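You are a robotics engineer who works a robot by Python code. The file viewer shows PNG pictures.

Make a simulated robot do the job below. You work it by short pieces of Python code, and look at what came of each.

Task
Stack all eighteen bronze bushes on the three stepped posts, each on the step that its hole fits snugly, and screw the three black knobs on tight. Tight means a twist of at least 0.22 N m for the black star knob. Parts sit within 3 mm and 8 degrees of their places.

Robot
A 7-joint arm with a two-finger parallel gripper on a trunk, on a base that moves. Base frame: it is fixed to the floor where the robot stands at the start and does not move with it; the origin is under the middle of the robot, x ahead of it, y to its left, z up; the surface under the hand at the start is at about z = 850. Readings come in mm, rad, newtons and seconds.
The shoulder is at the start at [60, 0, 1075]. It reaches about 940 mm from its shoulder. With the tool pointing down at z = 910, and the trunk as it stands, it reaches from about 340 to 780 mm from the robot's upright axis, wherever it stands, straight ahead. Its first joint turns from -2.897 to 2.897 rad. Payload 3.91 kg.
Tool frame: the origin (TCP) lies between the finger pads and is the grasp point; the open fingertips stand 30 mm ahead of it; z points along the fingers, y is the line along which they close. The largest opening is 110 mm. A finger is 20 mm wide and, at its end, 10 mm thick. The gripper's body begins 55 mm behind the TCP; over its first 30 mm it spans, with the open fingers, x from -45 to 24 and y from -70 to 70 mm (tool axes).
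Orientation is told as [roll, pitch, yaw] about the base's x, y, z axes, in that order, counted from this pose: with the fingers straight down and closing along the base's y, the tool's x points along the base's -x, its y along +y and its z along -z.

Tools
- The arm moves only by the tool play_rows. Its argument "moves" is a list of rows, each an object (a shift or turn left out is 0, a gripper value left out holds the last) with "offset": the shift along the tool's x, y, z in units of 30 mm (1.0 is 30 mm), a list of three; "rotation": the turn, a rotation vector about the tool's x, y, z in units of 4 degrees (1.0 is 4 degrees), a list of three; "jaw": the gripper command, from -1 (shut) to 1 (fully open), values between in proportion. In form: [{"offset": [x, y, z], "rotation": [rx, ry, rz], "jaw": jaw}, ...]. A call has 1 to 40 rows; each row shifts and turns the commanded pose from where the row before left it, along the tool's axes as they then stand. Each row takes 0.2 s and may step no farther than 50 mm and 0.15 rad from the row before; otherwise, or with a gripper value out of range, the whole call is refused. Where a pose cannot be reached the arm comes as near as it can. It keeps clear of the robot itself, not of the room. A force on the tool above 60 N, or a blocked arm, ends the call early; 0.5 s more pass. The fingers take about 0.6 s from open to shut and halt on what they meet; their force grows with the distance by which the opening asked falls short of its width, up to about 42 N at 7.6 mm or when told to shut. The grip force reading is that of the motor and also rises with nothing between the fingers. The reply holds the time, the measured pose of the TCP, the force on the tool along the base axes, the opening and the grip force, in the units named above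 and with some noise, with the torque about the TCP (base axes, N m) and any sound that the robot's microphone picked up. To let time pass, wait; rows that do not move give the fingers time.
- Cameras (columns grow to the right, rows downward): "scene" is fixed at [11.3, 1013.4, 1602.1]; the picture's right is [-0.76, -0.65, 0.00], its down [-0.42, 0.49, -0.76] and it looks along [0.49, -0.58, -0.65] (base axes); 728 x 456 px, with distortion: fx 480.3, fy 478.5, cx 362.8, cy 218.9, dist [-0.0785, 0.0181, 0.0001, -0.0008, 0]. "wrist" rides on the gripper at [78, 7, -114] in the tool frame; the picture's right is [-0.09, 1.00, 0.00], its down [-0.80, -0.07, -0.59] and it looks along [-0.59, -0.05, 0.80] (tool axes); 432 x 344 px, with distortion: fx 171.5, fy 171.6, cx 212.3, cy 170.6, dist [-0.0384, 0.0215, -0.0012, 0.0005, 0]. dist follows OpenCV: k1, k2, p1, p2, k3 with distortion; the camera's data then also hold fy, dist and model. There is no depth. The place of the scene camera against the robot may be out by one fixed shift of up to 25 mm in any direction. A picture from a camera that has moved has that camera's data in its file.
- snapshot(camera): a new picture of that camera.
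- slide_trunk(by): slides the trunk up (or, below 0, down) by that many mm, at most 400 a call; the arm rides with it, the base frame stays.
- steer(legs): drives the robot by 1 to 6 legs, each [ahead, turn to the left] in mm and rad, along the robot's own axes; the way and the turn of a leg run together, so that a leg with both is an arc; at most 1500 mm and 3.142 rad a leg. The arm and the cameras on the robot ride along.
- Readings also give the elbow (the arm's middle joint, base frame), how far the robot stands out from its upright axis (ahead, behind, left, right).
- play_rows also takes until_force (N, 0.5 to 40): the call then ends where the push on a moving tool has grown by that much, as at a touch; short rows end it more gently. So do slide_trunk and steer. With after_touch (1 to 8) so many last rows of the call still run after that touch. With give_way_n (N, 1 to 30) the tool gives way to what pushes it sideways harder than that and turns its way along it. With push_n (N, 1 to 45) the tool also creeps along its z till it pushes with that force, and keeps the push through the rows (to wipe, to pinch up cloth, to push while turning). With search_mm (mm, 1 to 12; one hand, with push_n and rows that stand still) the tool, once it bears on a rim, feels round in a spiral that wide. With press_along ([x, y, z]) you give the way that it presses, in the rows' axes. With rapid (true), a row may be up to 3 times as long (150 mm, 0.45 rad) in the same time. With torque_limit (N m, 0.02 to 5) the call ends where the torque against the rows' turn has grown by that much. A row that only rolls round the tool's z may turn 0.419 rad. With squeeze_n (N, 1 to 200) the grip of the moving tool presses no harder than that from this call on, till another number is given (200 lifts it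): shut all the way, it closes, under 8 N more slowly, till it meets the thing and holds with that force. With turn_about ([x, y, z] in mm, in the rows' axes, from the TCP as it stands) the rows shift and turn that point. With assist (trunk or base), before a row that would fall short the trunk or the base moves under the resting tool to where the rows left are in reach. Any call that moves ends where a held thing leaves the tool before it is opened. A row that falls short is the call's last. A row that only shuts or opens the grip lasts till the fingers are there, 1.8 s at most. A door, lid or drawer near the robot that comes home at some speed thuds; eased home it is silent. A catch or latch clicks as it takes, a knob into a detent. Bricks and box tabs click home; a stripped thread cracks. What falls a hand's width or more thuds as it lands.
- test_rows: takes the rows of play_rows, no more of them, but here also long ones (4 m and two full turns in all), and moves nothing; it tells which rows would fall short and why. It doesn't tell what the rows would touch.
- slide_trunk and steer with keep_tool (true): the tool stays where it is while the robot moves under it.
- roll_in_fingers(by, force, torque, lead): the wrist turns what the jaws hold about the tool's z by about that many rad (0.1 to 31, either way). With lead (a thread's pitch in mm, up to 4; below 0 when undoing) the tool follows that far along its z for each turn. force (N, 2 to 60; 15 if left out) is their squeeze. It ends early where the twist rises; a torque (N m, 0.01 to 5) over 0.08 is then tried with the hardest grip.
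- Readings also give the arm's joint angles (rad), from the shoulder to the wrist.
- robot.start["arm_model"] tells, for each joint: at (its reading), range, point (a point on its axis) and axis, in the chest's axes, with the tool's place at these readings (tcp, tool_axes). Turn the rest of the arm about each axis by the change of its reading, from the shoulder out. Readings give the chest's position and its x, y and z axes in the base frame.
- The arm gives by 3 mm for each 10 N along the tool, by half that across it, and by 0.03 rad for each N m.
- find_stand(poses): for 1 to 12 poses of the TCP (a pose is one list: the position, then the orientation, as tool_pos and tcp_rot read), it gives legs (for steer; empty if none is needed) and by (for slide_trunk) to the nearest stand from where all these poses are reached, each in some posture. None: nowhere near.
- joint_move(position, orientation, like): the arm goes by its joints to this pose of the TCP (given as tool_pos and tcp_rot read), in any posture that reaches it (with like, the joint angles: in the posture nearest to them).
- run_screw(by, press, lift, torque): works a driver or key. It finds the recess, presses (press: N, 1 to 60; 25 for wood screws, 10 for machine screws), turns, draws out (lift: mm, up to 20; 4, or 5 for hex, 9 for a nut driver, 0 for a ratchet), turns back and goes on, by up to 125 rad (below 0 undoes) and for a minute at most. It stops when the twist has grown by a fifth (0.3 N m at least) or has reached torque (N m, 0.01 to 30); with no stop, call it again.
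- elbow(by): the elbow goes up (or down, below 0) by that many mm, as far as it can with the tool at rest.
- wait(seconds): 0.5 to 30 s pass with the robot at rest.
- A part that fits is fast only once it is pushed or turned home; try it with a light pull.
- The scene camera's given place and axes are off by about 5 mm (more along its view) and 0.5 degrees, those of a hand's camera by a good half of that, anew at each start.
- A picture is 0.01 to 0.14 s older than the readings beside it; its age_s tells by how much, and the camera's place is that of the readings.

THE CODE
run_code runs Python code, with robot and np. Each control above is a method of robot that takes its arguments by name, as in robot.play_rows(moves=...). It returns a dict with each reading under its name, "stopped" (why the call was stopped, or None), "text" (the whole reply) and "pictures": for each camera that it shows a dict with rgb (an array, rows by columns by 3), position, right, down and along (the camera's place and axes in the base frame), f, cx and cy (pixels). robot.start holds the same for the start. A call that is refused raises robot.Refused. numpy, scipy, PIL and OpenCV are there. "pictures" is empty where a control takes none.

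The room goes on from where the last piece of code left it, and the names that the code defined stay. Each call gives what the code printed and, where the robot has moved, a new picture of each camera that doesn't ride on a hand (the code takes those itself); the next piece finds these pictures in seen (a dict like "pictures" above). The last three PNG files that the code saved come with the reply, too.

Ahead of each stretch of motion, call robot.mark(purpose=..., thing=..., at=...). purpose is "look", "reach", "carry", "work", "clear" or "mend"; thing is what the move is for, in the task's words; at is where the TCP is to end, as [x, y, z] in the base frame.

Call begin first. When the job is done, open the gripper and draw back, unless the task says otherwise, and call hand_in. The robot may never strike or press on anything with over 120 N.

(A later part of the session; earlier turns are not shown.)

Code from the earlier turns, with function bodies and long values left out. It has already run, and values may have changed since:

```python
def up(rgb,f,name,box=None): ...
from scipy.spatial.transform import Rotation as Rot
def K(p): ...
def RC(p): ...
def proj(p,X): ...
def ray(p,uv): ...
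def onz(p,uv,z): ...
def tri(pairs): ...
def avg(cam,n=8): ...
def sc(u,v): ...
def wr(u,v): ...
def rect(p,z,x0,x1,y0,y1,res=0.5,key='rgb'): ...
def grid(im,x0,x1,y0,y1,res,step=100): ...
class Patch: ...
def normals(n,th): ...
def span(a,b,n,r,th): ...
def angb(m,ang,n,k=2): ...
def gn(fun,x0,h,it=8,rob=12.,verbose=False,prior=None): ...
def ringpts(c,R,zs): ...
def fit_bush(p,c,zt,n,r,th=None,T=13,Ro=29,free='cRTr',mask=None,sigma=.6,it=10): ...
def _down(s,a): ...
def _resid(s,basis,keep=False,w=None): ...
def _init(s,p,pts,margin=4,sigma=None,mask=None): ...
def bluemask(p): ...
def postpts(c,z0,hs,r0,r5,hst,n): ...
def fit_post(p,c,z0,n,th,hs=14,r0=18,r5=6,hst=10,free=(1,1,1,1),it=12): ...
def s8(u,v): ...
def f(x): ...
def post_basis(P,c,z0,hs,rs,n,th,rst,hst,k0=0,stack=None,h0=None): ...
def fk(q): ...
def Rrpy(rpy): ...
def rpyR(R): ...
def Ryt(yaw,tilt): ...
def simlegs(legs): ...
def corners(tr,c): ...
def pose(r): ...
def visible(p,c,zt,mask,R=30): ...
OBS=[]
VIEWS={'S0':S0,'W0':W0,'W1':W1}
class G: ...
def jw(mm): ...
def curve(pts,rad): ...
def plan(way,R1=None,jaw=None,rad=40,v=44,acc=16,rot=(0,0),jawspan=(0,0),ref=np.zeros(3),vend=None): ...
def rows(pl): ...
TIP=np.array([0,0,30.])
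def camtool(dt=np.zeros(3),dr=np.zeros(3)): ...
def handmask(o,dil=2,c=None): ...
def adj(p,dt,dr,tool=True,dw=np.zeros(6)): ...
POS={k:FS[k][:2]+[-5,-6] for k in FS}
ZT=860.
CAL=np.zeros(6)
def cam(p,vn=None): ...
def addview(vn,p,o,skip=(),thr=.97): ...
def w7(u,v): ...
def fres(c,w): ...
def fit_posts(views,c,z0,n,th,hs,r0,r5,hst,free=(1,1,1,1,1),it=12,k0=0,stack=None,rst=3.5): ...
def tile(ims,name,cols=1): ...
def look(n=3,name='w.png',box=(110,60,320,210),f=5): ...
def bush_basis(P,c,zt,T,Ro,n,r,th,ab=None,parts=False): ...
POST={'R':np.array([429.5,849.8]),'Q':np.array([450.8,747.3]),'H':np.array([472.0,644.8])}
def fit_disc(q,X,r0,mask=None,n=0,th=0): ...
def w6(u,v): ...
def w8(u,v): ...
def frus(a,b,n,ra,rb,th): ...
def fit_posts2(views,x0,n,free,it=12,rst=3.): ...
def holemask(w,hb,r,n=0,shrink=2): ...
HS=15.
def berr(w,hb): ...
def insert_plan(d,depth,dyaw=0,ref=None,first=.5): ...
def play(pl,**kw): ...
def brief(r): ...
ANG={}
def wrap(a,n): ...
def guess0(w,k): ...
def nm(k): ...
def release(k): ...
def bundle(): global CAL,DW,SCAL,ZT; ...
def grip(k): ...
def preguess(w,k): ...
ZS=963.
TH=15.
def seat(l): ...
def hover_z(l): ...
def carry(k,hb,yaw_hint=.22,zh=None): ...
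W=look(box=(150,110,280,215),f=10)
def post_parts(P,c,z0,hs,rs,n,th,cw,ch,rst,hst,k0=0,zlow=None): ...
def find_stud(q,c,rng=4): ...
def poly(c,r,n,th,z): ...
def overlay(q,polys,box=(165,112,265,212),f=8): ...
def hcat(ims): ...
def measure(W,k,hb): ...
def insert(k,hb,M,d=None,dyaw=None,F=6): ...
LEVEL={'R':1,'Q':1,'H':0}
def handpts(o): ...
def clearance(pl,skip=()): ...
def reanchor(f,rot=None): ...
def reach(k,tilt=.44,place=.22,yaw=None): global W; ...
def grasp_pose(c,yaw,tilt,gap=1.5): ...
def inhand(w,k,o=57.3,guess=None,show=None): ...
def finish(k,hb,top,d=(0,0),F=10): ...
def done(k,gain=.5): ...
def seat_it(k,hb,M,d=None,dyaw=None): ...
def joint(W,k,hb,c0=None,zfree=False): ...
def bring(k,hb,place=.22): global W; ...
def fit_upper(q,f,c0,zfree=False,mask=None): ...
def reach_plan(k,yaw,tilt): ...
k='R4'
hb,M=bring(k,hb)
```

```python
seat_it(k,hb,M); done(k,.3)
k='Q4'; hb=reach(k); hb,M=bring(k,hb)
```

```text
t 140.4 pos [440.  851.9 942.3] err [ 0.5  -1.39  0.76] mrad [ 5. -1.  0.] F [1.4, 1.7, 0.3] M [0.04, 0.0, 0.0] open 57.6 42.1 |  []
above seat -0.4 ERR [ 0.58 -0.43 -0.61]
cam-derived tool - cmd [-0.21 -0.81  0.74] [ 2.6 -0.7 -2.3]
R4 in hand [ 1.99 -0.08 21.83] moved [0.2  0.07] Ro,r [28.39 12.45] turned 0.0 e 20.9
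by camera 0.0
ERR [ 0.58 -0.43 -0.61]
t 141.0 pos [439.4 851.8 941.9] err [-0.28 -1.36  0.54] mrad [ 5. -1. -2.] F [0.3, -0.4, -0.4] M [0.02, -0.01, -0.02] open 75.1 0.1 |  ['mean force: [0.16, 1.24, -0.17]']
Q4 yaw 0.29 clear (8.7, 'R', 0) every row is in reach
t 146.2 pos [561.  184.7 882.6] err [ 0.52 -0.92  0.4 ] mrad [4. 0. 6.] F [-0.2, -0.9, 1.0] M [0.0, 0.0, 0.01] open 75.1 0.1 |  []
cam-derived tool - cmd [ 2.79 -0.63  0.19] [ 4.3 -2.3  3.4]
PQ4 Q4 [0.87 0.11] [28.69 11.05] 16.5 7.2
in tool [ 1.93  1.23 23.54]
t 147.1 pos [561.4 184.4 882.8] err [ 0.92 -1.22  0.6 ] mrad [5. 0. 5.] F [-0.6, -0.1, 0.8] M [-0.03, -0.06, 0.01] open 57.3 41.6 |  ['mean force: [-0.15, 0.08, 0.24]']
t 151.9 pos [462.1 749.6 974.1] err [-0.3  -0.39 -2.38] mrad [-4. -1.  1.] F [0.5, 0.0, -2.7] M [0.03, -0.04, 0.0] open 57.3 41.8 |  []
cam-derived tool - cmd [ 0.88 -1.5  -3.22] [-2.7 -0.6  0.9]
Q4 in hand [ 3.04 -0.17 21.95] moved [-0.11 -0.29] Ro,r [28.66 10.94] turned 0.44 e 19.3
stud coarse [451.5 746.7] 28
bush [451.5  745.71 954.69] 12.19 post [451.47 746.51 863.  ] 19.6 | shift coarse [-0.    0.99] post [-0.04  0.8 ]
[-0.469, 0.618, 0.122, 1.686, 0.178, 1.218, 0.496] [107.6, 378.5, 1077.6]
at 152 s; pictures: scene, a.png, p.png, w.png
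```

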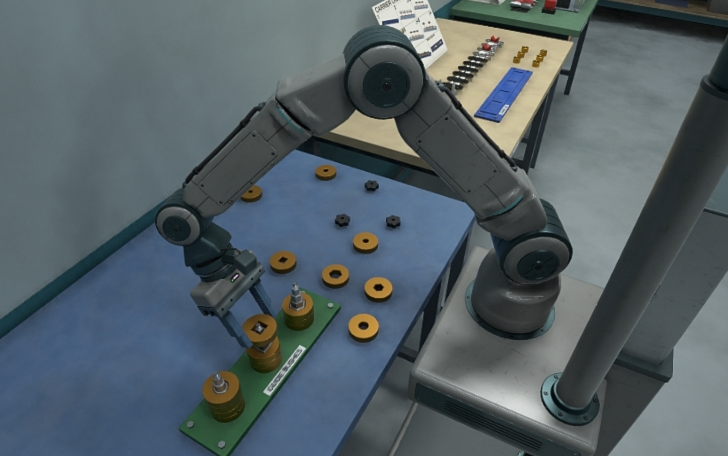

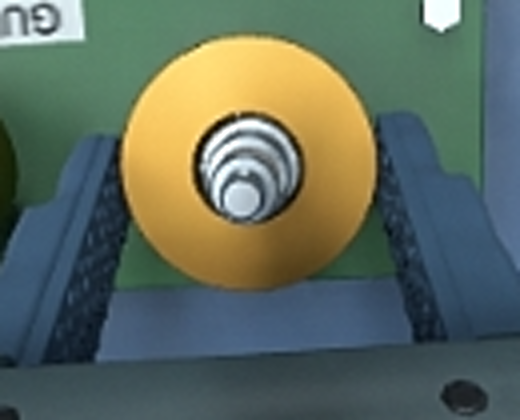

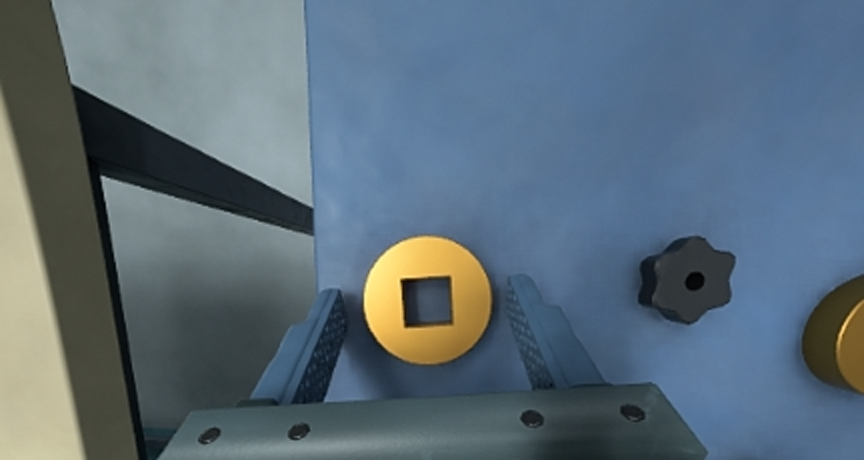

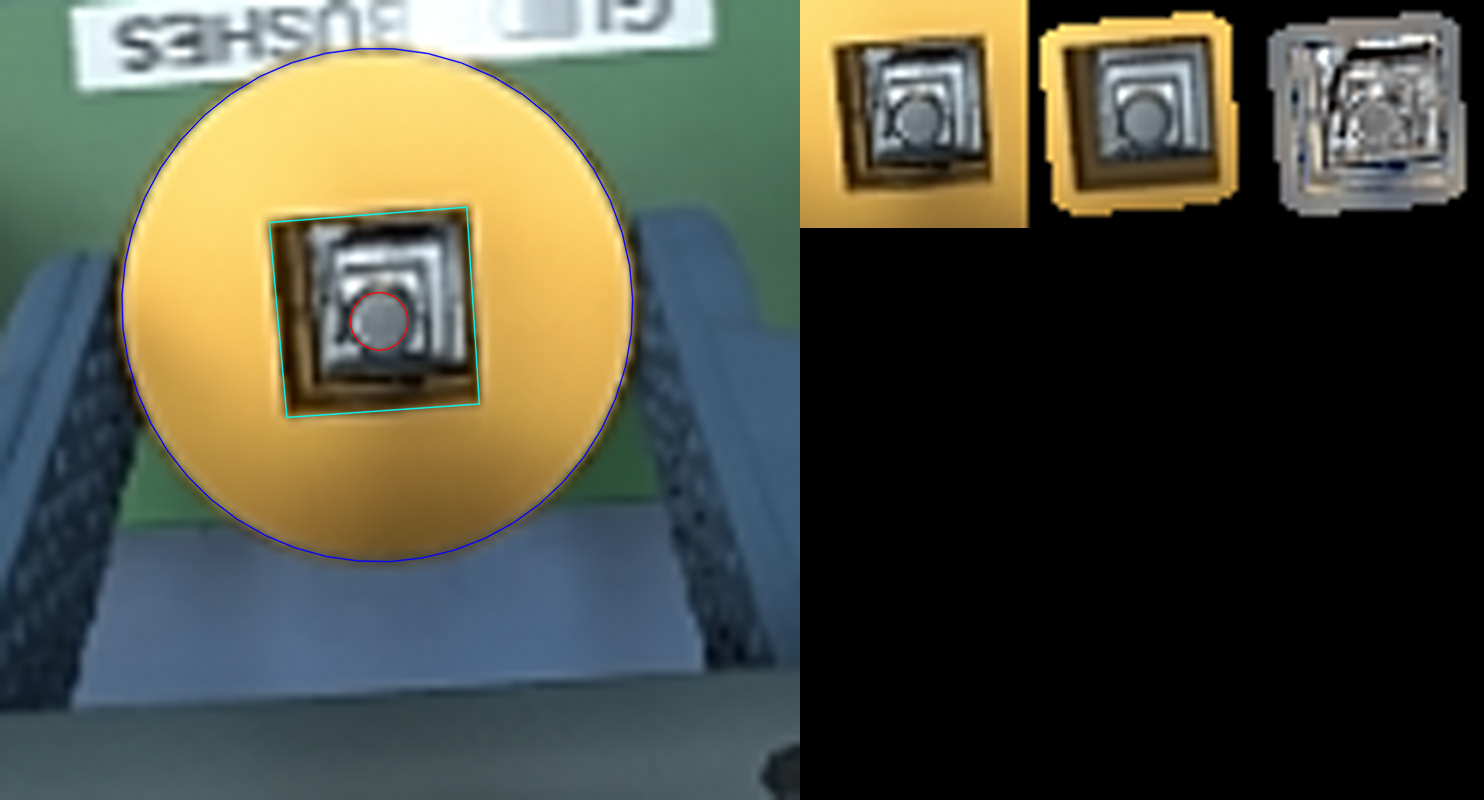

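```python
seat_it(k,hb,M); done(k,.3)
k='H4'; hb=reach(k); hb,M=bring(k,hb)
```

```text
t 154.6 pos [461.5 751.  942.9] err [-0.89  0.31  0.33] mrad [-3. -2.  1.] F [-0.5, -0.2, -3.0] M [-0.02, 0.03, 0.03] open 57.3 42.1 |  []
above seat 1.3 ERR [ 0.32 -0.57 -2.8 ]
cam-derived tool - cmd [-0.62 -0.16  0.82] [-3.1 -1.4  0.6]
Q4 in hand [ 2.95 -0.21 21.77] moved [ 0.17 -0.02] Ro,r [28.32 10.77] turned 0.09 e 22.9
by camera 1.9
ERR [ 0.32 -0.57 -2.8 ]
t 155.2 pos [461.7 751.2 942.8] err [-0.79  0.68  1.07] mrad [-3. -2.  1.] F [-1.0, 0.3, 0.3] M [0.04, 0.02, 0.04] open 76.7 0.0 |  ['mean force: [-0.26, -0.17, -0.86]']
H4 yaw 0.54 clear (8.6, 'Q', 0) every row is in reach
t 158.4 pos [508.2 517.5 883. ] err [-1.3   0.04  0.8 ] mrad [-1.  2.  1.] F [0.6, 1.1, -0.7] M [0.0, 0.01, -0.05] open 76.7 0.0 |  []
cam-derived tool - cmd [ 0.37 -0.85 -0.54] [ 0.5 -0.9  0.5]
PH4 R5 [ 0.23 -0.47] [28.62  9.8 ] 0.0 5.3
PH4 R6 [0.34 0.39] [28.44  7.37] 0.0 4.3
PH4 H4 [ 0.44 -0.05] [28.53 12.45] 59.8 5.8
in tool [ 0.29  0.66 22.  ]
t 159.4 pos [508.6 517.3 882.6] err [-0.9  -0.16  0.4 ] mrad [-2. -1.  0.] F [0.2, 0.7, -0.5] M [0.02, 0.07, -0.01] open 57.1 42.2 |  ['mean force: [-0.22, 0.04, 0.73]']
t 162.2 pos [479.9 645.2 978.2] err [-0.99 -1.84  2.42] mrad [-2. -0.  3.] F [-0.2, -0.6, -2.6] M [-0.01, -0.03, 0.01] open 57.1 42.3 |  []
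cam-derived tool - cmd [-0.24 -1.89  1.62] [-1.5 -2.3  2. ]
H4 in hand [ 0.97 -0.11 20.79] moved [ 0.07 -0.17] Ro,r [28.56 12.49] turned -0.01 e 22.3
stud coarse [472.1 644.7] 34
bush [471.23 642.84 958.98] 41.8 post [472.18 644.68 863.  ] 20.4 | shift coarse [0.87 1.86] post [0.95 1.84]
[-0.309, 0.501, 0.091, 1.885, 0.127, 1.169, 0.318] [107.5, 378.4, 1077.6]
at 162 s; pictures: scene, a.png, p.png, w.png
```

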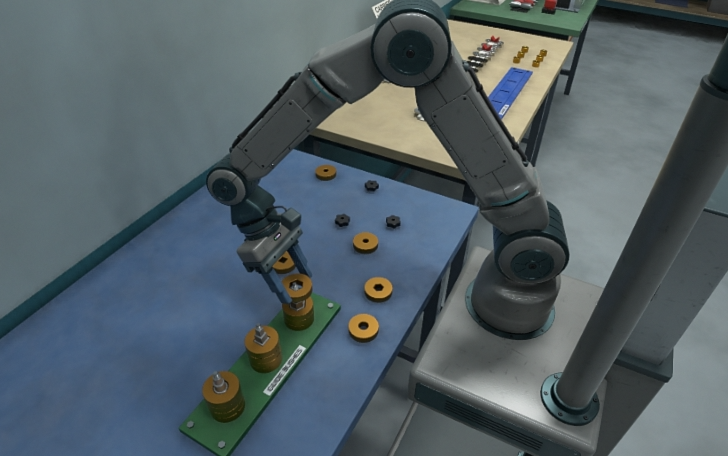

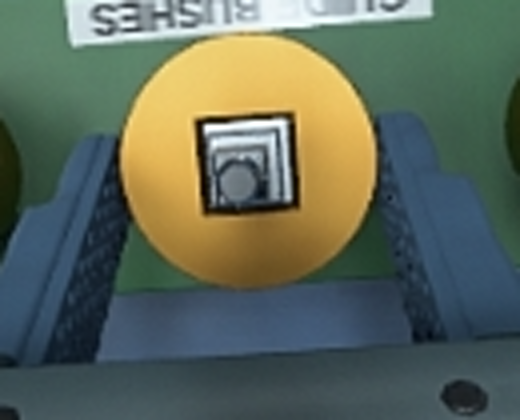

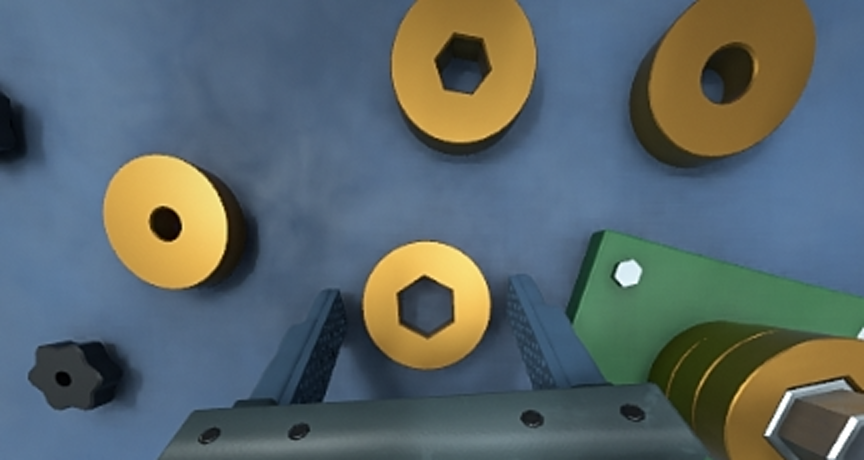

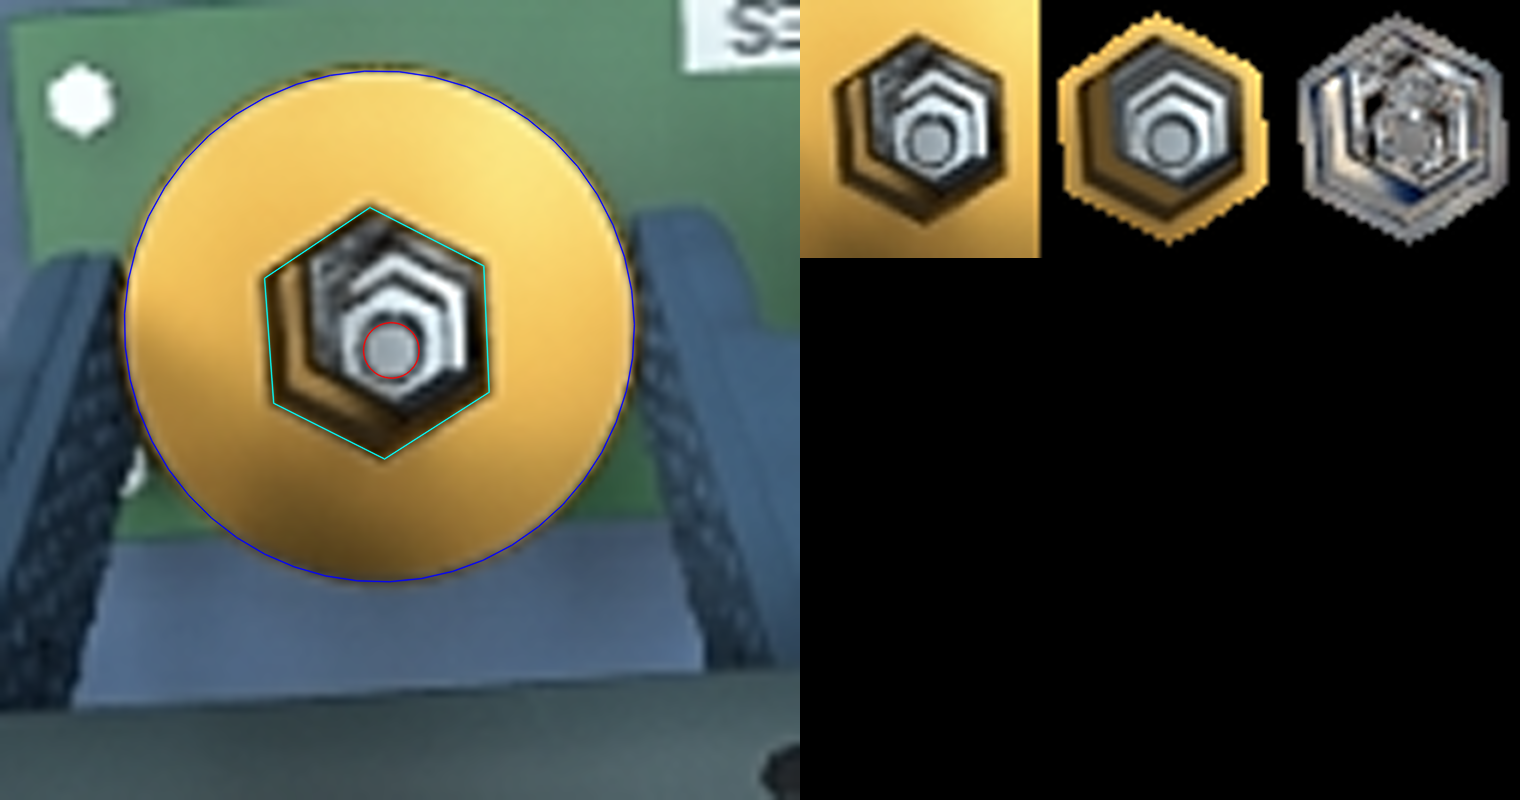

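```python
def check_stacks(fs='RQH',S=None):
    S=S or avg('scene',1); ims=[]
    for f in fs:
        x,e,P=fit_upper(cam(S),f,SP[f]); print('stack',f,LEVEL[f],x,round(e,1)); ims.append(P.show(4))
    tile(ims,'s.png',3)
SP={'R':np.array([428.6,850.2]),'Q':np.array([450.,747.8]),'H':np.array([471.,645.2])}
check_stacks('RQ')
def handpts(o):
    P=[[x,s*(o/2+y),z] for s in (1,-1) for x in (-10,0,10) for z in np.arange(30,-56,-8.5) for y in ((0,10) if z>2 else (0,16))]
    P+=[[x,y,-55] for x in np.linspace(-45,24,12) for y in np.linspace(-70,70,21)]
    P+=[[-48,y,z] for z in np.arange(-65,-170,-10) for y in np.linspace(-70,70,21)]; return np.array(P,float)
def reach_plan(k,yaw,tilt):
    gp,gR=grasp_pose(POS[k],yaw,tilt); a=G.p+G.R@TIP; b=gp+gR@TIP; zs=max(1003,a[2]+55)
    return gp,plan([np.r_[a[:2],zs],np.r_[b[:2],980 if np.linalg.norm(b[:2]-POST['H'])>220 else 1000],b],gR,jw(76),rad=[35,80],rot=(zs-a[2]-25,45),ref=TIP,vend=9)
seat_it(k,hb,M); done(k,.3)
k='R5'; hb=reach(k,tilt=.25); hb,M=bring(k,hb)
```

```text
stack R 4 [429.19 849.86 863.     0.01] 4.0
stack Q 4 [450.61 747.71 863.    -0.05] 5.1
t 164.8 pos [481.  649.2 940.9] err [-0.84  0.33  3.31] mrad [-2.  1.  6.] F [-2.0, -2.5, 3.3] M [-0.02, 0.04, 0.01] open 57.1 41.8 |  []
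above seat -0.5 ERR [-0.87 -1.72  2.01]
cam-derived tool - cmd [ 0.79 -1.97  4.29] [-1.8 -1.5  3.3]
H4 in hand [ 1.03 -0.15 20.55] moved [ 0.08 -0.04] Ro,r [28.35 12.35] turned 0.52 e 20.7
by camera 0.7
ERR [-0.87 -1.72  2.01]
t 165.8 pos [481.1 649.5 940.9] err [-0.48  1.15  2.71] mrad [-2. -0.  6.] F [0.2, 0.1, -0.2] M [0.0, 0.01, 0.01] open 76.5 0.1 |  ['mean force: [0.02, -0.41, -0.91]']
R5 yaw 0.22 clear (8.1, 'H', 0) every row is in reach
t 168.5 pos [373.7 578.1 882. ] err [-0.21  0.25 -0.34] mrad [-4. -2.  5.] F [-0.3, 0.9, -0.7] M [0.02, -0.01, 0.03] open 76.5 0.0 |  []
cam-derived tool - cmd [-0.88 -0.28  0.8 ] [-4.3 -2.   4.2]
PR5 R5 [-1.65 -0.55] [28.68 10.06] 0.0 5.1
in tool [ 1.12  0.03 22.23]
t 169.4 pos [374.  577.8 882.1] err [ 0.09 -0.05 -0.24] mrad [-4. -2.  6.] F [0.5, -0.4, 1.5] M [-0.03, -0.04, 0.01] open 57.4 41.8 |  ['mean force: [-0.09, -0.29, 0.67]']
t 172.9 pos [437.2 853.5 992.1] err [ 1.08  1.66 -0.16] mrad [-3. -2.  4.] F [-0.5, 0.0, -2.3] M [0.02, 0.03, 0.03] open 57.4 42.3 |  []
cam-derived tool - cmd [ 0.79  0.51 -0.42] [-4.9 -4.1  5.4]
R5 in hand [ 2.06 -0.18 20.58] moved [ 0.08 -0.26] Ro,r [28.65 10.  ] turned 0.0 e 11.0
stud coarse [429.5 850.2] 46
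bush [430.12 850.49 972.39] 0.0 post [429.76 850.14 863.  ] 8.6 | shift coarse [-0.62 -0.29] post [-0.36 -0.35]
[-0.616, 0.656, 0.204, 1.518, 0.052, 1.155, 0.763] [107.6, 378.6, 1077.6]
at 173 s; pictures: scene, a.png, p.png, w.png
```

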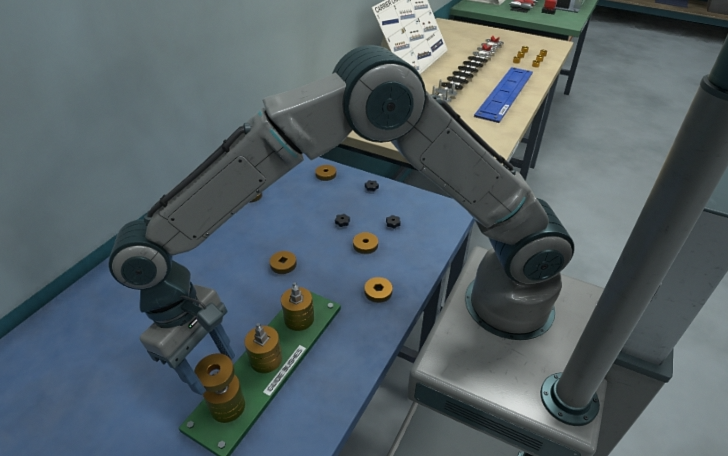

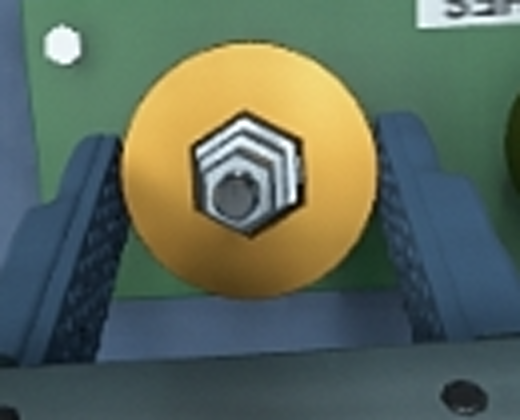

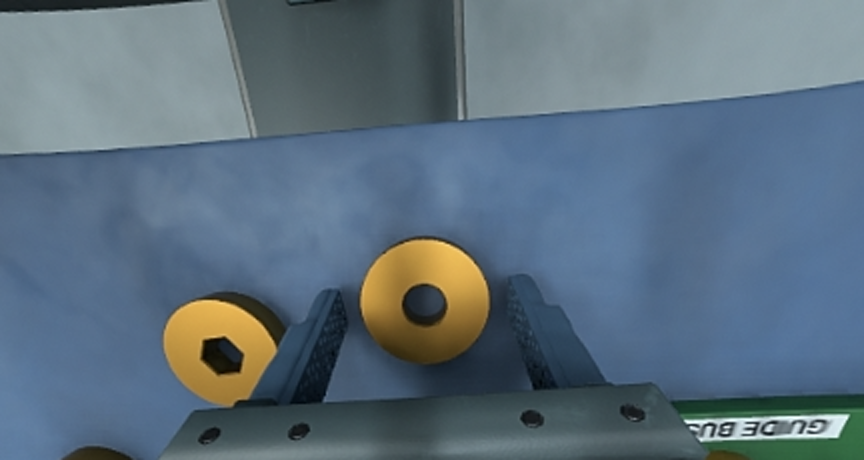

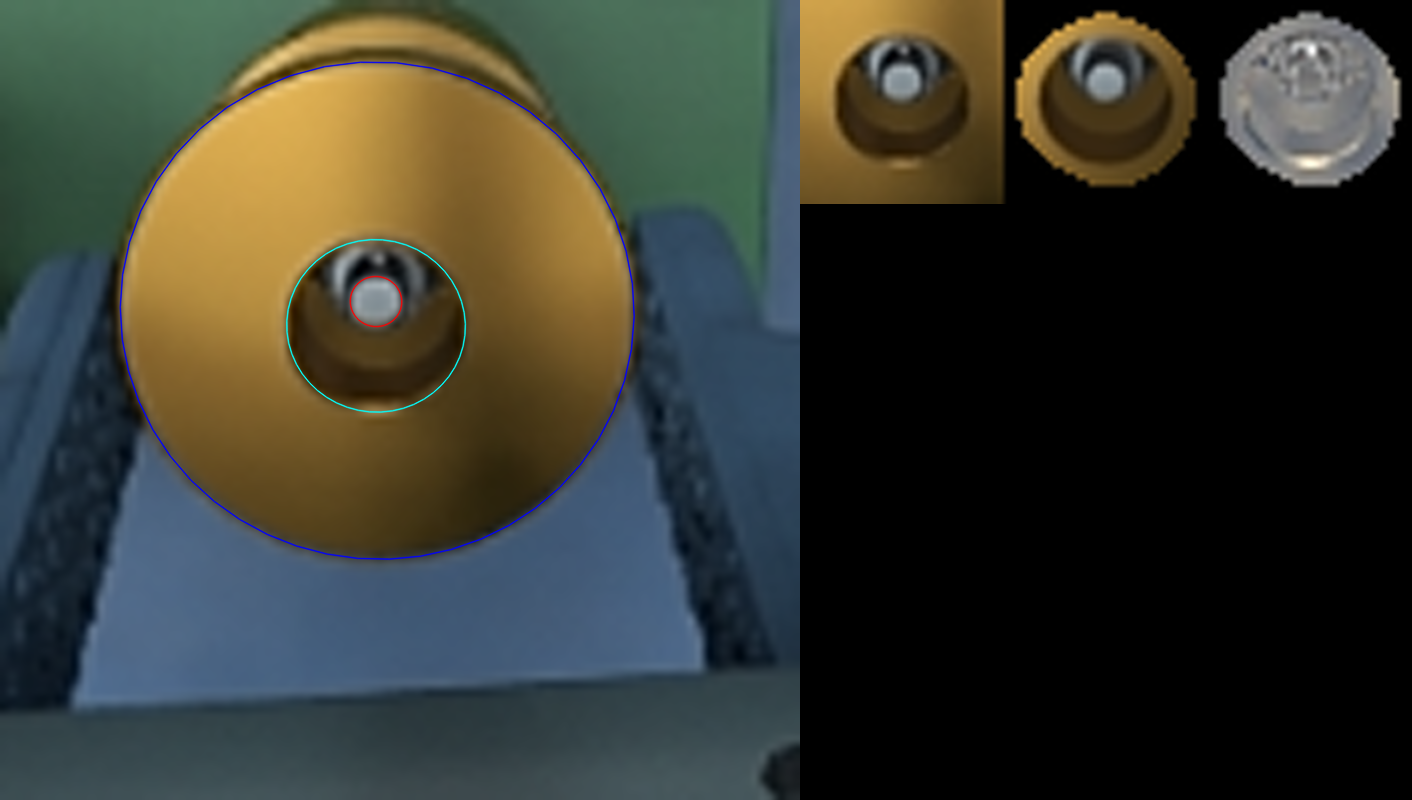

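```python
seat_it(k,hb,M); done(k,.3)
G.R=Rot.from_rotvec([-.001,-.001,.002]).as_matrix()@G.R
k='Q5'; hb=reach(k); hb,M=bring(k,hb)
```

```text
t 175.3 pos [436.  851.3 958.3] err [ 0.24 -0.18  2.37] mrad [-5. -2.  6.] F [-0.5, -0.4, 0.6] M [0.05, 0.02, -0.02] open 57.4 42.4 |  []
above seat 0.9 ERR [ 0.82  0.64 -0.3 ]
cam-derived tool - cmd [0.05 0.31 1.44] [-4.7 -2.6  3.7]
R5 in hand [ 1.97 -0.18 20.6 ] moved [0.07 0.02] Ro,r [28.29  9.91] turned 0.0 e 14.6
by camera -0.1
ERR [ 0.82  0.64 -0.3 ]
t 175.9 pos [436.6 852.  957.3] err [0.59 0.33 1.46] mrad [-2. -3.  6.] F [0.7, 0.1, 0.3] M [-0.01, 0.0, -0.01] open 76.4 0.1 |  ['mean force: [0.08, -0.48, 0.18]']
Q5 yaw 0.24 clear (9.1, 'R', 1) every row is in reach
t 179.5 pos [625.6 559.6 882.4] err [-0.71  1.2   0.2 ] mrad [ 4. -0. -3.] F [-0.1, 0.2, 0.7] M [0.01, 0.01, -0.01] open 76.4 0.0 |  []
cam-derived tool - cmd [-0.33  0.28  2.24] [ 1.7 -0.2 -3. ]
PQ5 Q5 [-0.19 -0.81] [28.84  8.64] 13.0 5.2
in tool [-0.36 -1.16 24.76]
t 180.4 pos [625.8 559.4 882.4] err [-0.51  1.    0.2 ] mrad [ 5.  0. -3.] F [-0.1, 0.7, 0.2] M [-0.02, -0.06, 0.0] open 57.5 42.1 |  ['mean force: [-0.06, -0.56, 0.22]']
t 183.7 pos [459.2 751.3 995. ] err [-1.69  1.64  1.44] mrad [-1. -0.  5.] F [0.1, 0.8, -3.0] M [-0.01, 0.0, 0.01] open 57.5 41.7 |  []
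cam-derived tool - cmd [0.46 1.72 0.93] [-3.1 -1.8  2.8]
Q5 in hand [ 1.17 -0.07 22.04] moved [ 0.11 -0.21] Ro,r [28.88  8.64] turned -0.16 e 14.0
stud coarse [451.5 748.3] 38
bush [451.2  749.01 975.04] 11.7 post [451.83 748.12 863.  ] 14.4 | shift coarse [ 0.3  -0.71] post [ 0.63 -0.89]
[-0.419, 0.59, 0.197, 1.674, 0.143, 1.255, 0.539] [107.5, 378.6, 1077.6]
at 184 s; pictures: scene, a.png, p.png, w.png
```

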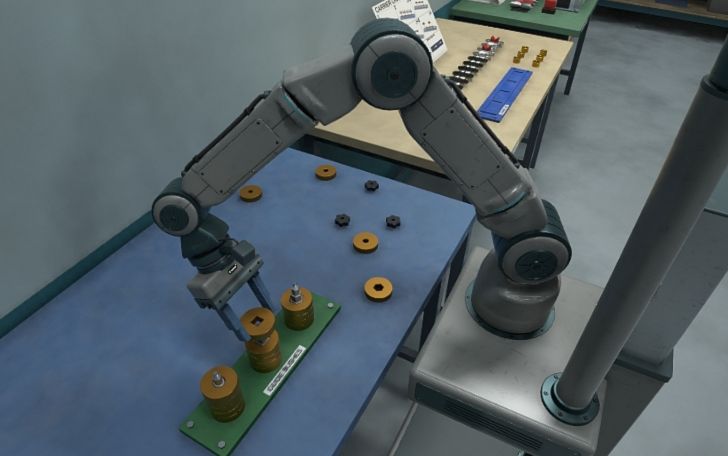

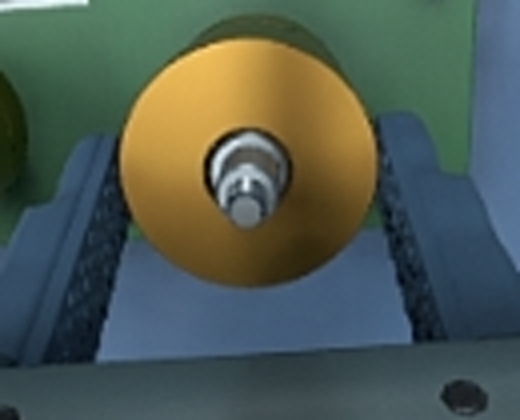

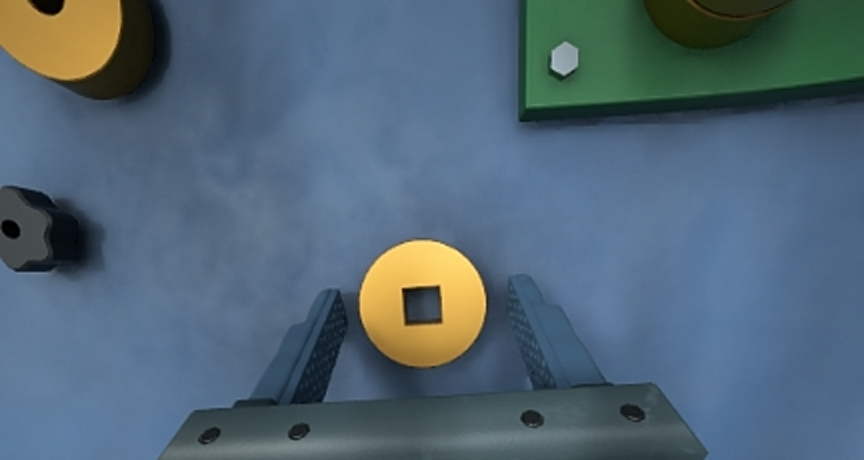

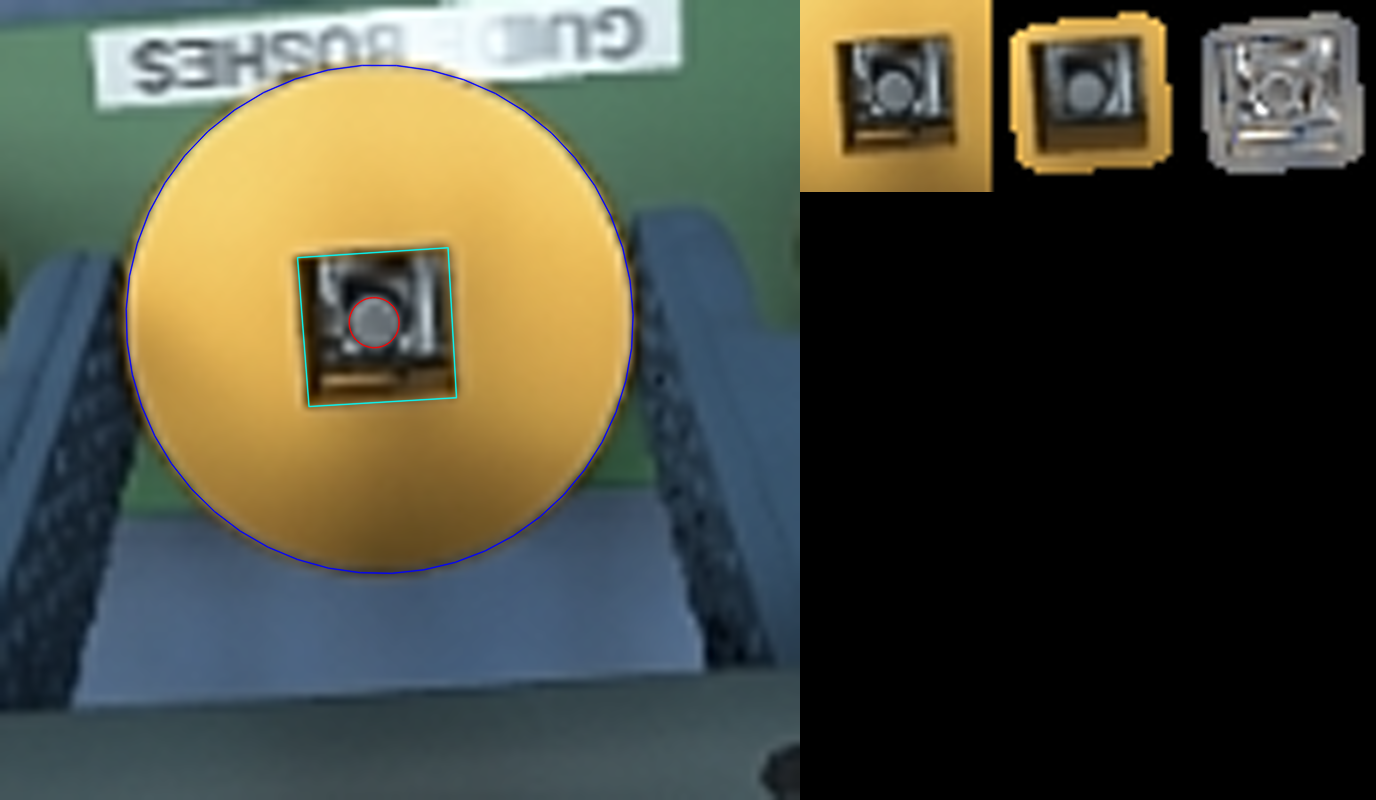

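```python
def preguess(w,k):
    b=[o for o in OBS if o['k']==k and VIEWS[o['v']] is w][-1]; tp,tR=w['tool']; c=cam(w)['position']; B=c+(np.r_[b['X'][:2],b['z']]-c)*28.35/b['X'][2]; g=tR.T@(B-tp); g[1]=-.13; a=b['X'][5]
    return g,tR.T@[np.cos(a),np.sin(a),0]
seat_it(k,hb,M); done(k,.3)
k='H5'; hb=reach(k); hb,M=bring(k,hb)
```

```text
t 186.3 pos [460.2 750.7 959.2] err [-1.32  1.93  4.74] mrad [5. 1. 1.] F [-1.7, 2.4, 7.0] M [0.04, 0.06, 0.0] open 57.5 41.4 |  []
above seat 1.8 ERR [-0.43  1.01  1.18]
cam-derived tool - cmd [-0.45  1.67  2.73] [2.8 1.7 1.2]
Q5 in hand [ 1.25 -0.06 21.79] moved [0.05 0.01] Ro,r [28.35  8.46] turned 0.11 e 18.3
by camera 0.0
ERR [-0.43  1.01  1.18]
t 187.3 pos [460.5 751.  959.1] err [-0.89  1.93  4.28] mrad [4. 2. 2.] F [0.5, 0.5, 0.9] M [-0.01, -0.01, 0.0] open 76.4 0.1 |  ['mean force: [-0.3, 0.29, -0.65]']
H5 yaw -0.23 clear (8.6, 'Q', 0) every row is in reach
t 190.6 pos [417.8 479.6 882.1] err [-0.14 -0.54 -0.1 ] mrad [ 0. -0. -3.] F [-1.1, -0.3, 0.2] M [0.0, 0.0, -0.03] open 76.4 0.0 |  []
cam-derived tool - cmd [ 0.86 -1.42  0.65] [-0.9  0.1 -2.4]
PH5 H5 [-0.36 -0.81] [28.77 10.05] 16.6 5.7
in tool [ 1.39  0.3  23.83]
t 191.7 pos [418.6 478.1 882.4] err [ 0.66 -2.04  0.2 ] mrad [-0. -2. -3.] F [-0.3, -1.2, 0.7] M [-0.04, -0.02, -0.05] open 57.3 41.7 |  ['mean force: [0.44, 0.23, 0.79]']
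t 194.5 pos [483.8 646.4 992. ] err [ 0.97 -0.96  2.31] mrad [-1. -1. -3.] F [-0.4, -0.6, -2.7] M [0.02, -0.01, -0.01] open 57.3 42.0 |  []
cam-derived tool - cmd [ 0.01 -2.13  1.93] [-1.1 -3.5 -1. ]
H5 in hand [ 2.34 -0.15 22.7 ] moved [-0.26 -0.03] Ro,r [28.14  9.89] turned -0.48 e 18.1
stud coarse [471.9 644.1] 34
bush [471.39 642.71 972.05] 41.17 post [472.11 644.13 863.  ] 15.1 | shift coarse [0.51 1.39] post [0.71 1.43]
[-0.262, 0.483, 0.141, 1.871, 0.117, 1.197, 0.356] [107.6, 378.4, 1077.6]
at 195 s; pictures: scene, a.png, p.png, w.png
```

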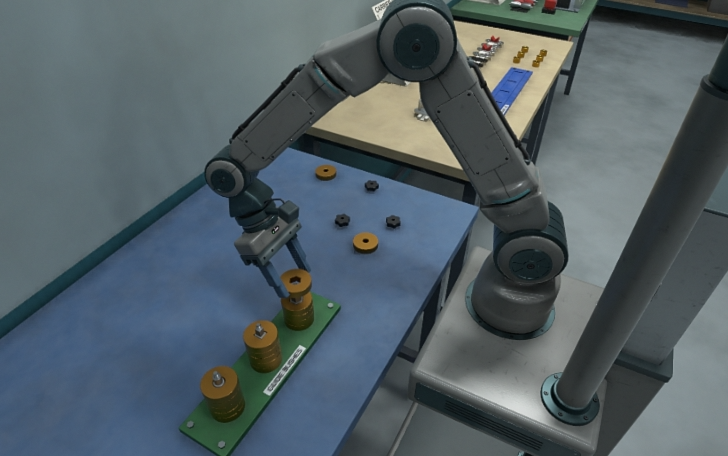

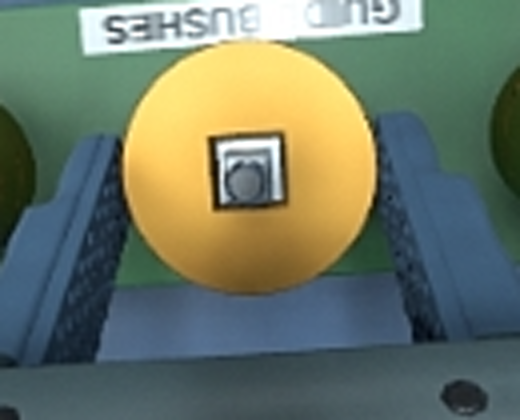

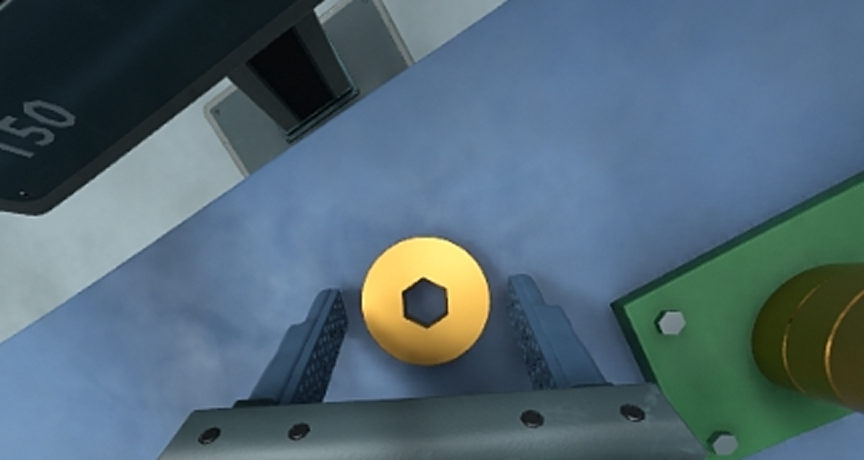

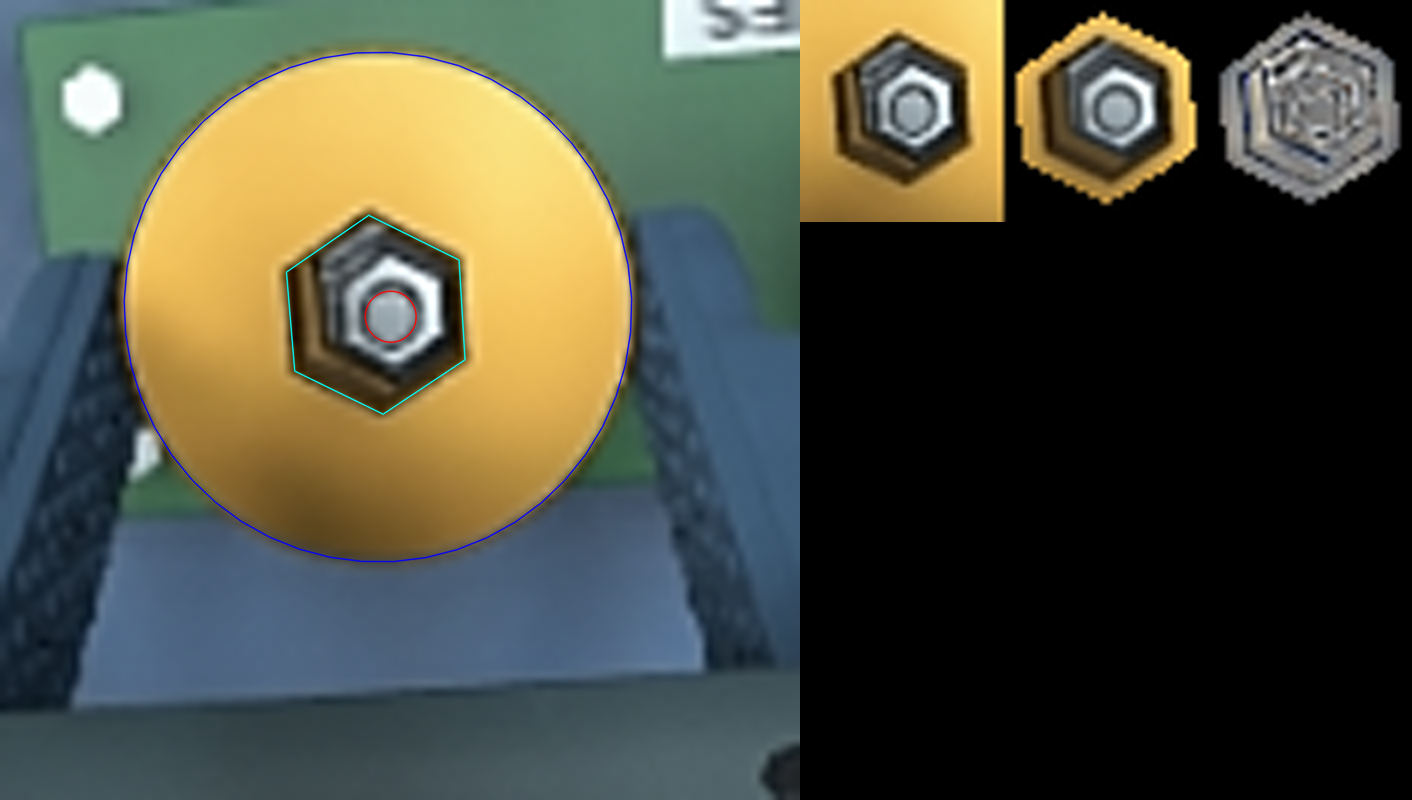

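```python
def hover_z(l): return seat(l)+2*HS+3 if l<6 else ZS+TH+4.5
seat_it(k,hb,M); done(k,.3)
k='R6'; hb=reach(k); hb,M=bring(k,hb)
```

```text
t 196.9 pos [483.1 648.6 957.9] err [-0.42 -0.29  4.26] mrad [ 2. -3. -2.] F [-0.5, -0.9, 4.8] M [-0.03, 0.01, 0.05] open 57.3 41.9 |  []
above seat 0.3 ERR [-0.53 -1.37  2.1 ]
cam-derived tool - cmd [ 0.98 -1.53  3.01] [-2.2 -4.5 -1.9]
H5 in hand [ 2.51 -0.21 22.19] moved [ 0.12 -0.07] Ro,r [28.4   9.86] turned -0.28 e 16.9
by camera -0.4
ERR [-0.53 -1.37  2.1 ]
t 197.9 pos [483.2 648.8 957.9] err [-0.16  0.32  3.63] mrad [-0. -2. -1.] F [-0.6, -0.2, -0.5] M [-0.01, 0.0, -0.03] open 76.3 0.1 |  ['mean force: [-0.34, -0.46, -1.15]']
R6 yaw 0.22 clear (8.2, 'H', 0) every row is in reach
t 201.1 pos [528.  393.1 882.9] err [-1.71 -0.19  0.7 ] mrad [ 3. -1. -4.] F [-0.1, 0.3, 0.8] M [0.02, -0.01, 0.02] open 76.3 0.0 |  []
cam-derived tool - cmd [0.64 0.13 0.69] [ 2.9 -2.5 -3.1]
PR6 R6 [0.39 0.08] [28.61  7.56] 0.0 5.2
in tool [ 0.47 -0.07 23.41]
t 202.0 pos [528.  393.2 882.9] err [-1.71 -0.09  0.7 ] mrad [ 4. -4. -4.] F [0.4, -0.1, -0.3] M [0.04, 0.01, -0.01] open 57.7 42.7 |  ['mean force: [0.32, -0.16, 0.22]']
t 206.0 pos [ 440.7  852.5 1002.8] err [ 0.76 -0.32  0.73] mrad [ 2. -5. -3.] F [-0.5, -0.1, -3.3] M [0.0, -0.05, -0.03] open 57.7 42.4 |  []
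cam-derived tool - cmd [ 1.26 -0.89  1.43] [ 2.3 -2.9 -3.7]
R6 in hand [ 1.2  -0.11 22.55] moved [-0.2 -0. ] Ro,r [28.24  7.51] turned 0.0 e 15.8
stud coarse [429.5 850.4] 43
bush [430.84 849.58 983.58] 0.0 post [429.58 850.38 863.  ] 11.7 | shift coarse [-1.34  0.82] post [-1.25  0.8 ]
[-0.567, 0.73, 0.222, 1.393, 0.154, 1.354, 0.703] [109.0, 380.0, 1076.5]
at 206 s; pictures: scene, a.png, p.png, w.png
```

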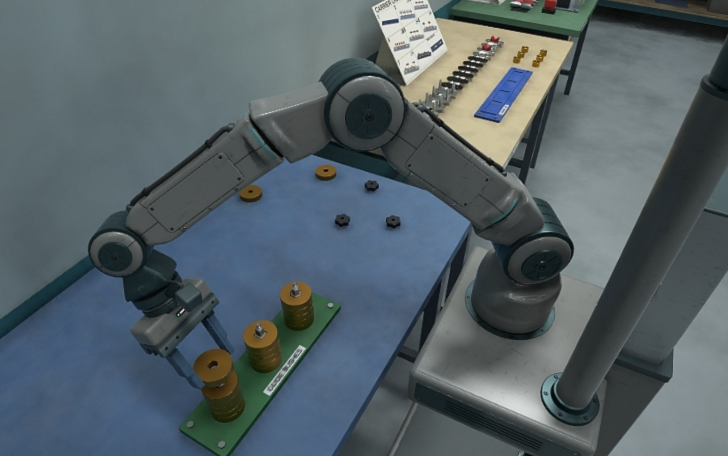

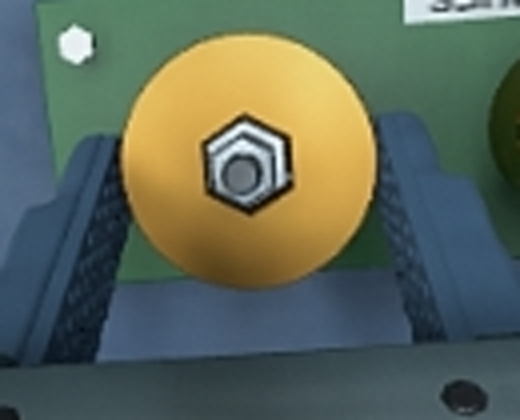

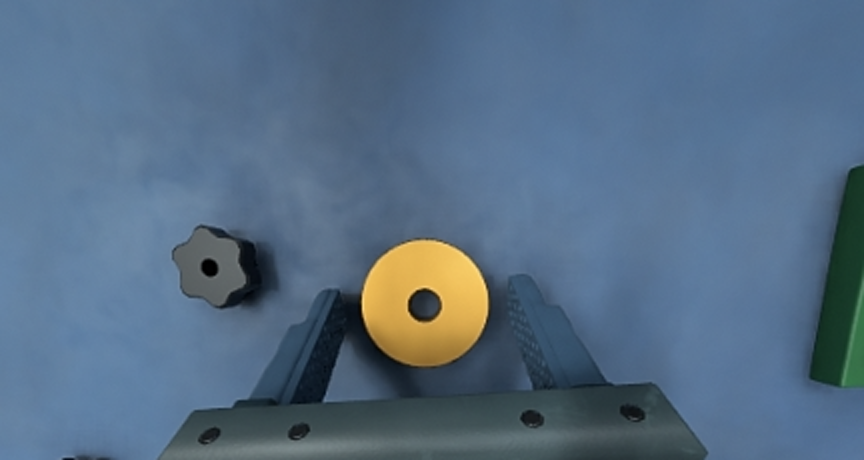

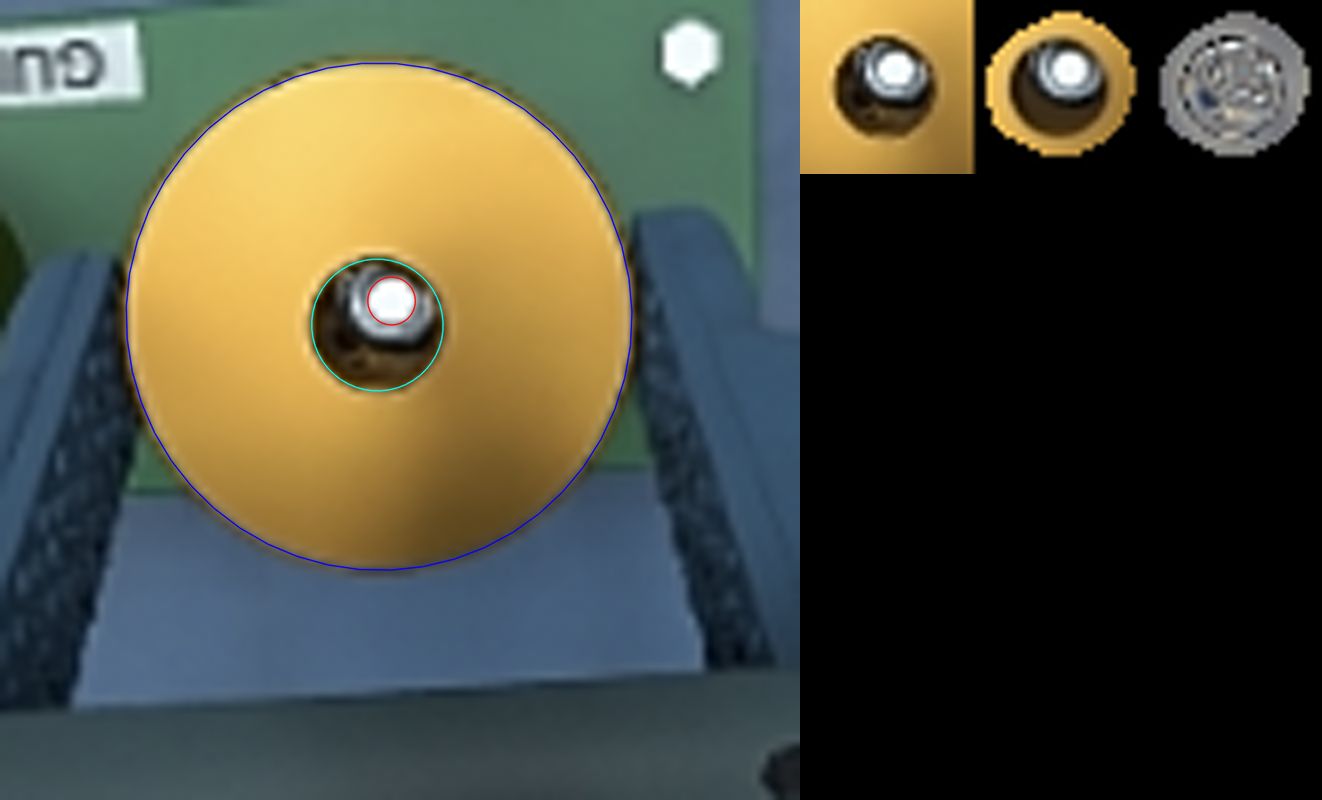

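```python
X,e,P=fit_bush(cam(VIEWS['PR2']),POS['H6']+[.7,0],ZT,6,7.2,None,T=14.5,free='cRr',mask=handmask(76,1,camtool(CAL[:3],CAL[3:]))); print(X,np.degrees(X[5]),e); ANG['H6']=X[5]; ANG['Q6']=np.radians(32)
seat_it(k,hb,M); done(k,.3)
k='Q6'; hb=reach(k,tilt=.05); WQ=W
grip(k); r=carry(k,hb,.22); assert not r['stopped']
W=look(n=4,box=(0,40,432,220),f=3.5); hb=inhand(W,k,guess=hb,show='f.png')
```

```text
[786.83 244.4   28.74  14.5    7.31   0.19] 11.016174430059417 4.481145545211646
t 208.8 pos [440.1 854.1 973.4] err [1.41 0.47 3.35] mrad [ 2. -5. -1.] F [-0.3, -0.8, -1.4] M [0.0, -0.04, 0.02] open 57.7 42.4 |  []
above seat 0.5 ERR [ 1.42 -0.79  1.04]
cam-derived tool - cmd [1.27 0.94 2.74] [ 3.9 -2.6 -3. ]
R6 in hand [ 1.29 -0.16 22.3 ] moved [ 0.06 -0.05] Ro,r [28.35  7.44] turned 0.0 e 14.1
by camera 0.1
ERR [ 1.42 -0.79  1.04]
t 209.4 pos [439.4 853.7 971.6] err [0.29 0.31 1.24] mrad [ 4. -4. -2.] F [-0.4, -0.2, 0.0] M [0.0, 0.01, 0.0] open 76.4 0.1 |  ['mean force: [0.14, -0.6, -0.16]']
Q6 yaw 0.57 clear (8.4, 'R', 0) every row is in reach
t 213.9 pos [868.5 440.  882.7] err [-0.02 -1.57  1.44] mrad [ 5.  2. -2.] F [-0.4, -0.1, -0.6] M [0.01, -0.01, -0.01] open 76.4 0.1 |  []
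cam-derived tool - cmd [0.79 0.57 1.97] [ 4.1  0.7 -3.7]
PQ6 Q6 [2.   1.43] [28.77  5.6 ] 29.7 4.4
in tool [-1.36 -0.02 21.32]
t 214.9 pos [868.8 440.  883. ] err [ 0.28 -1.57  1.74] mrad [ 5.  2. -2.] F [-0.3, 0.1, 1.1] M [-0.09, 0.03, -0.01] open 57.4 41.8 |  ['mean force: [-0.05, 0.09, 0.29]']
t 219.2 pos [ 453.3  748.9 1002.9] err [1.69 1.08 1.  ] mrad [-0.  0.  4.] F [-0.5, 0.2, -3.9] M [0.0, 0.0, 0.01] open 57.4 42.0 |  []
cam-derived tool - cmd [2.81 0.52 0.51] [-0.  -2.2  3.4]
Q6 in hand [-0.13 -0.14 18.96] moved [0.2  0.01] Ro,r [28.4   5.94] turned 0.32 e 8.1
at 219 s; pictures: scene, p.png, w.png, f.png
```

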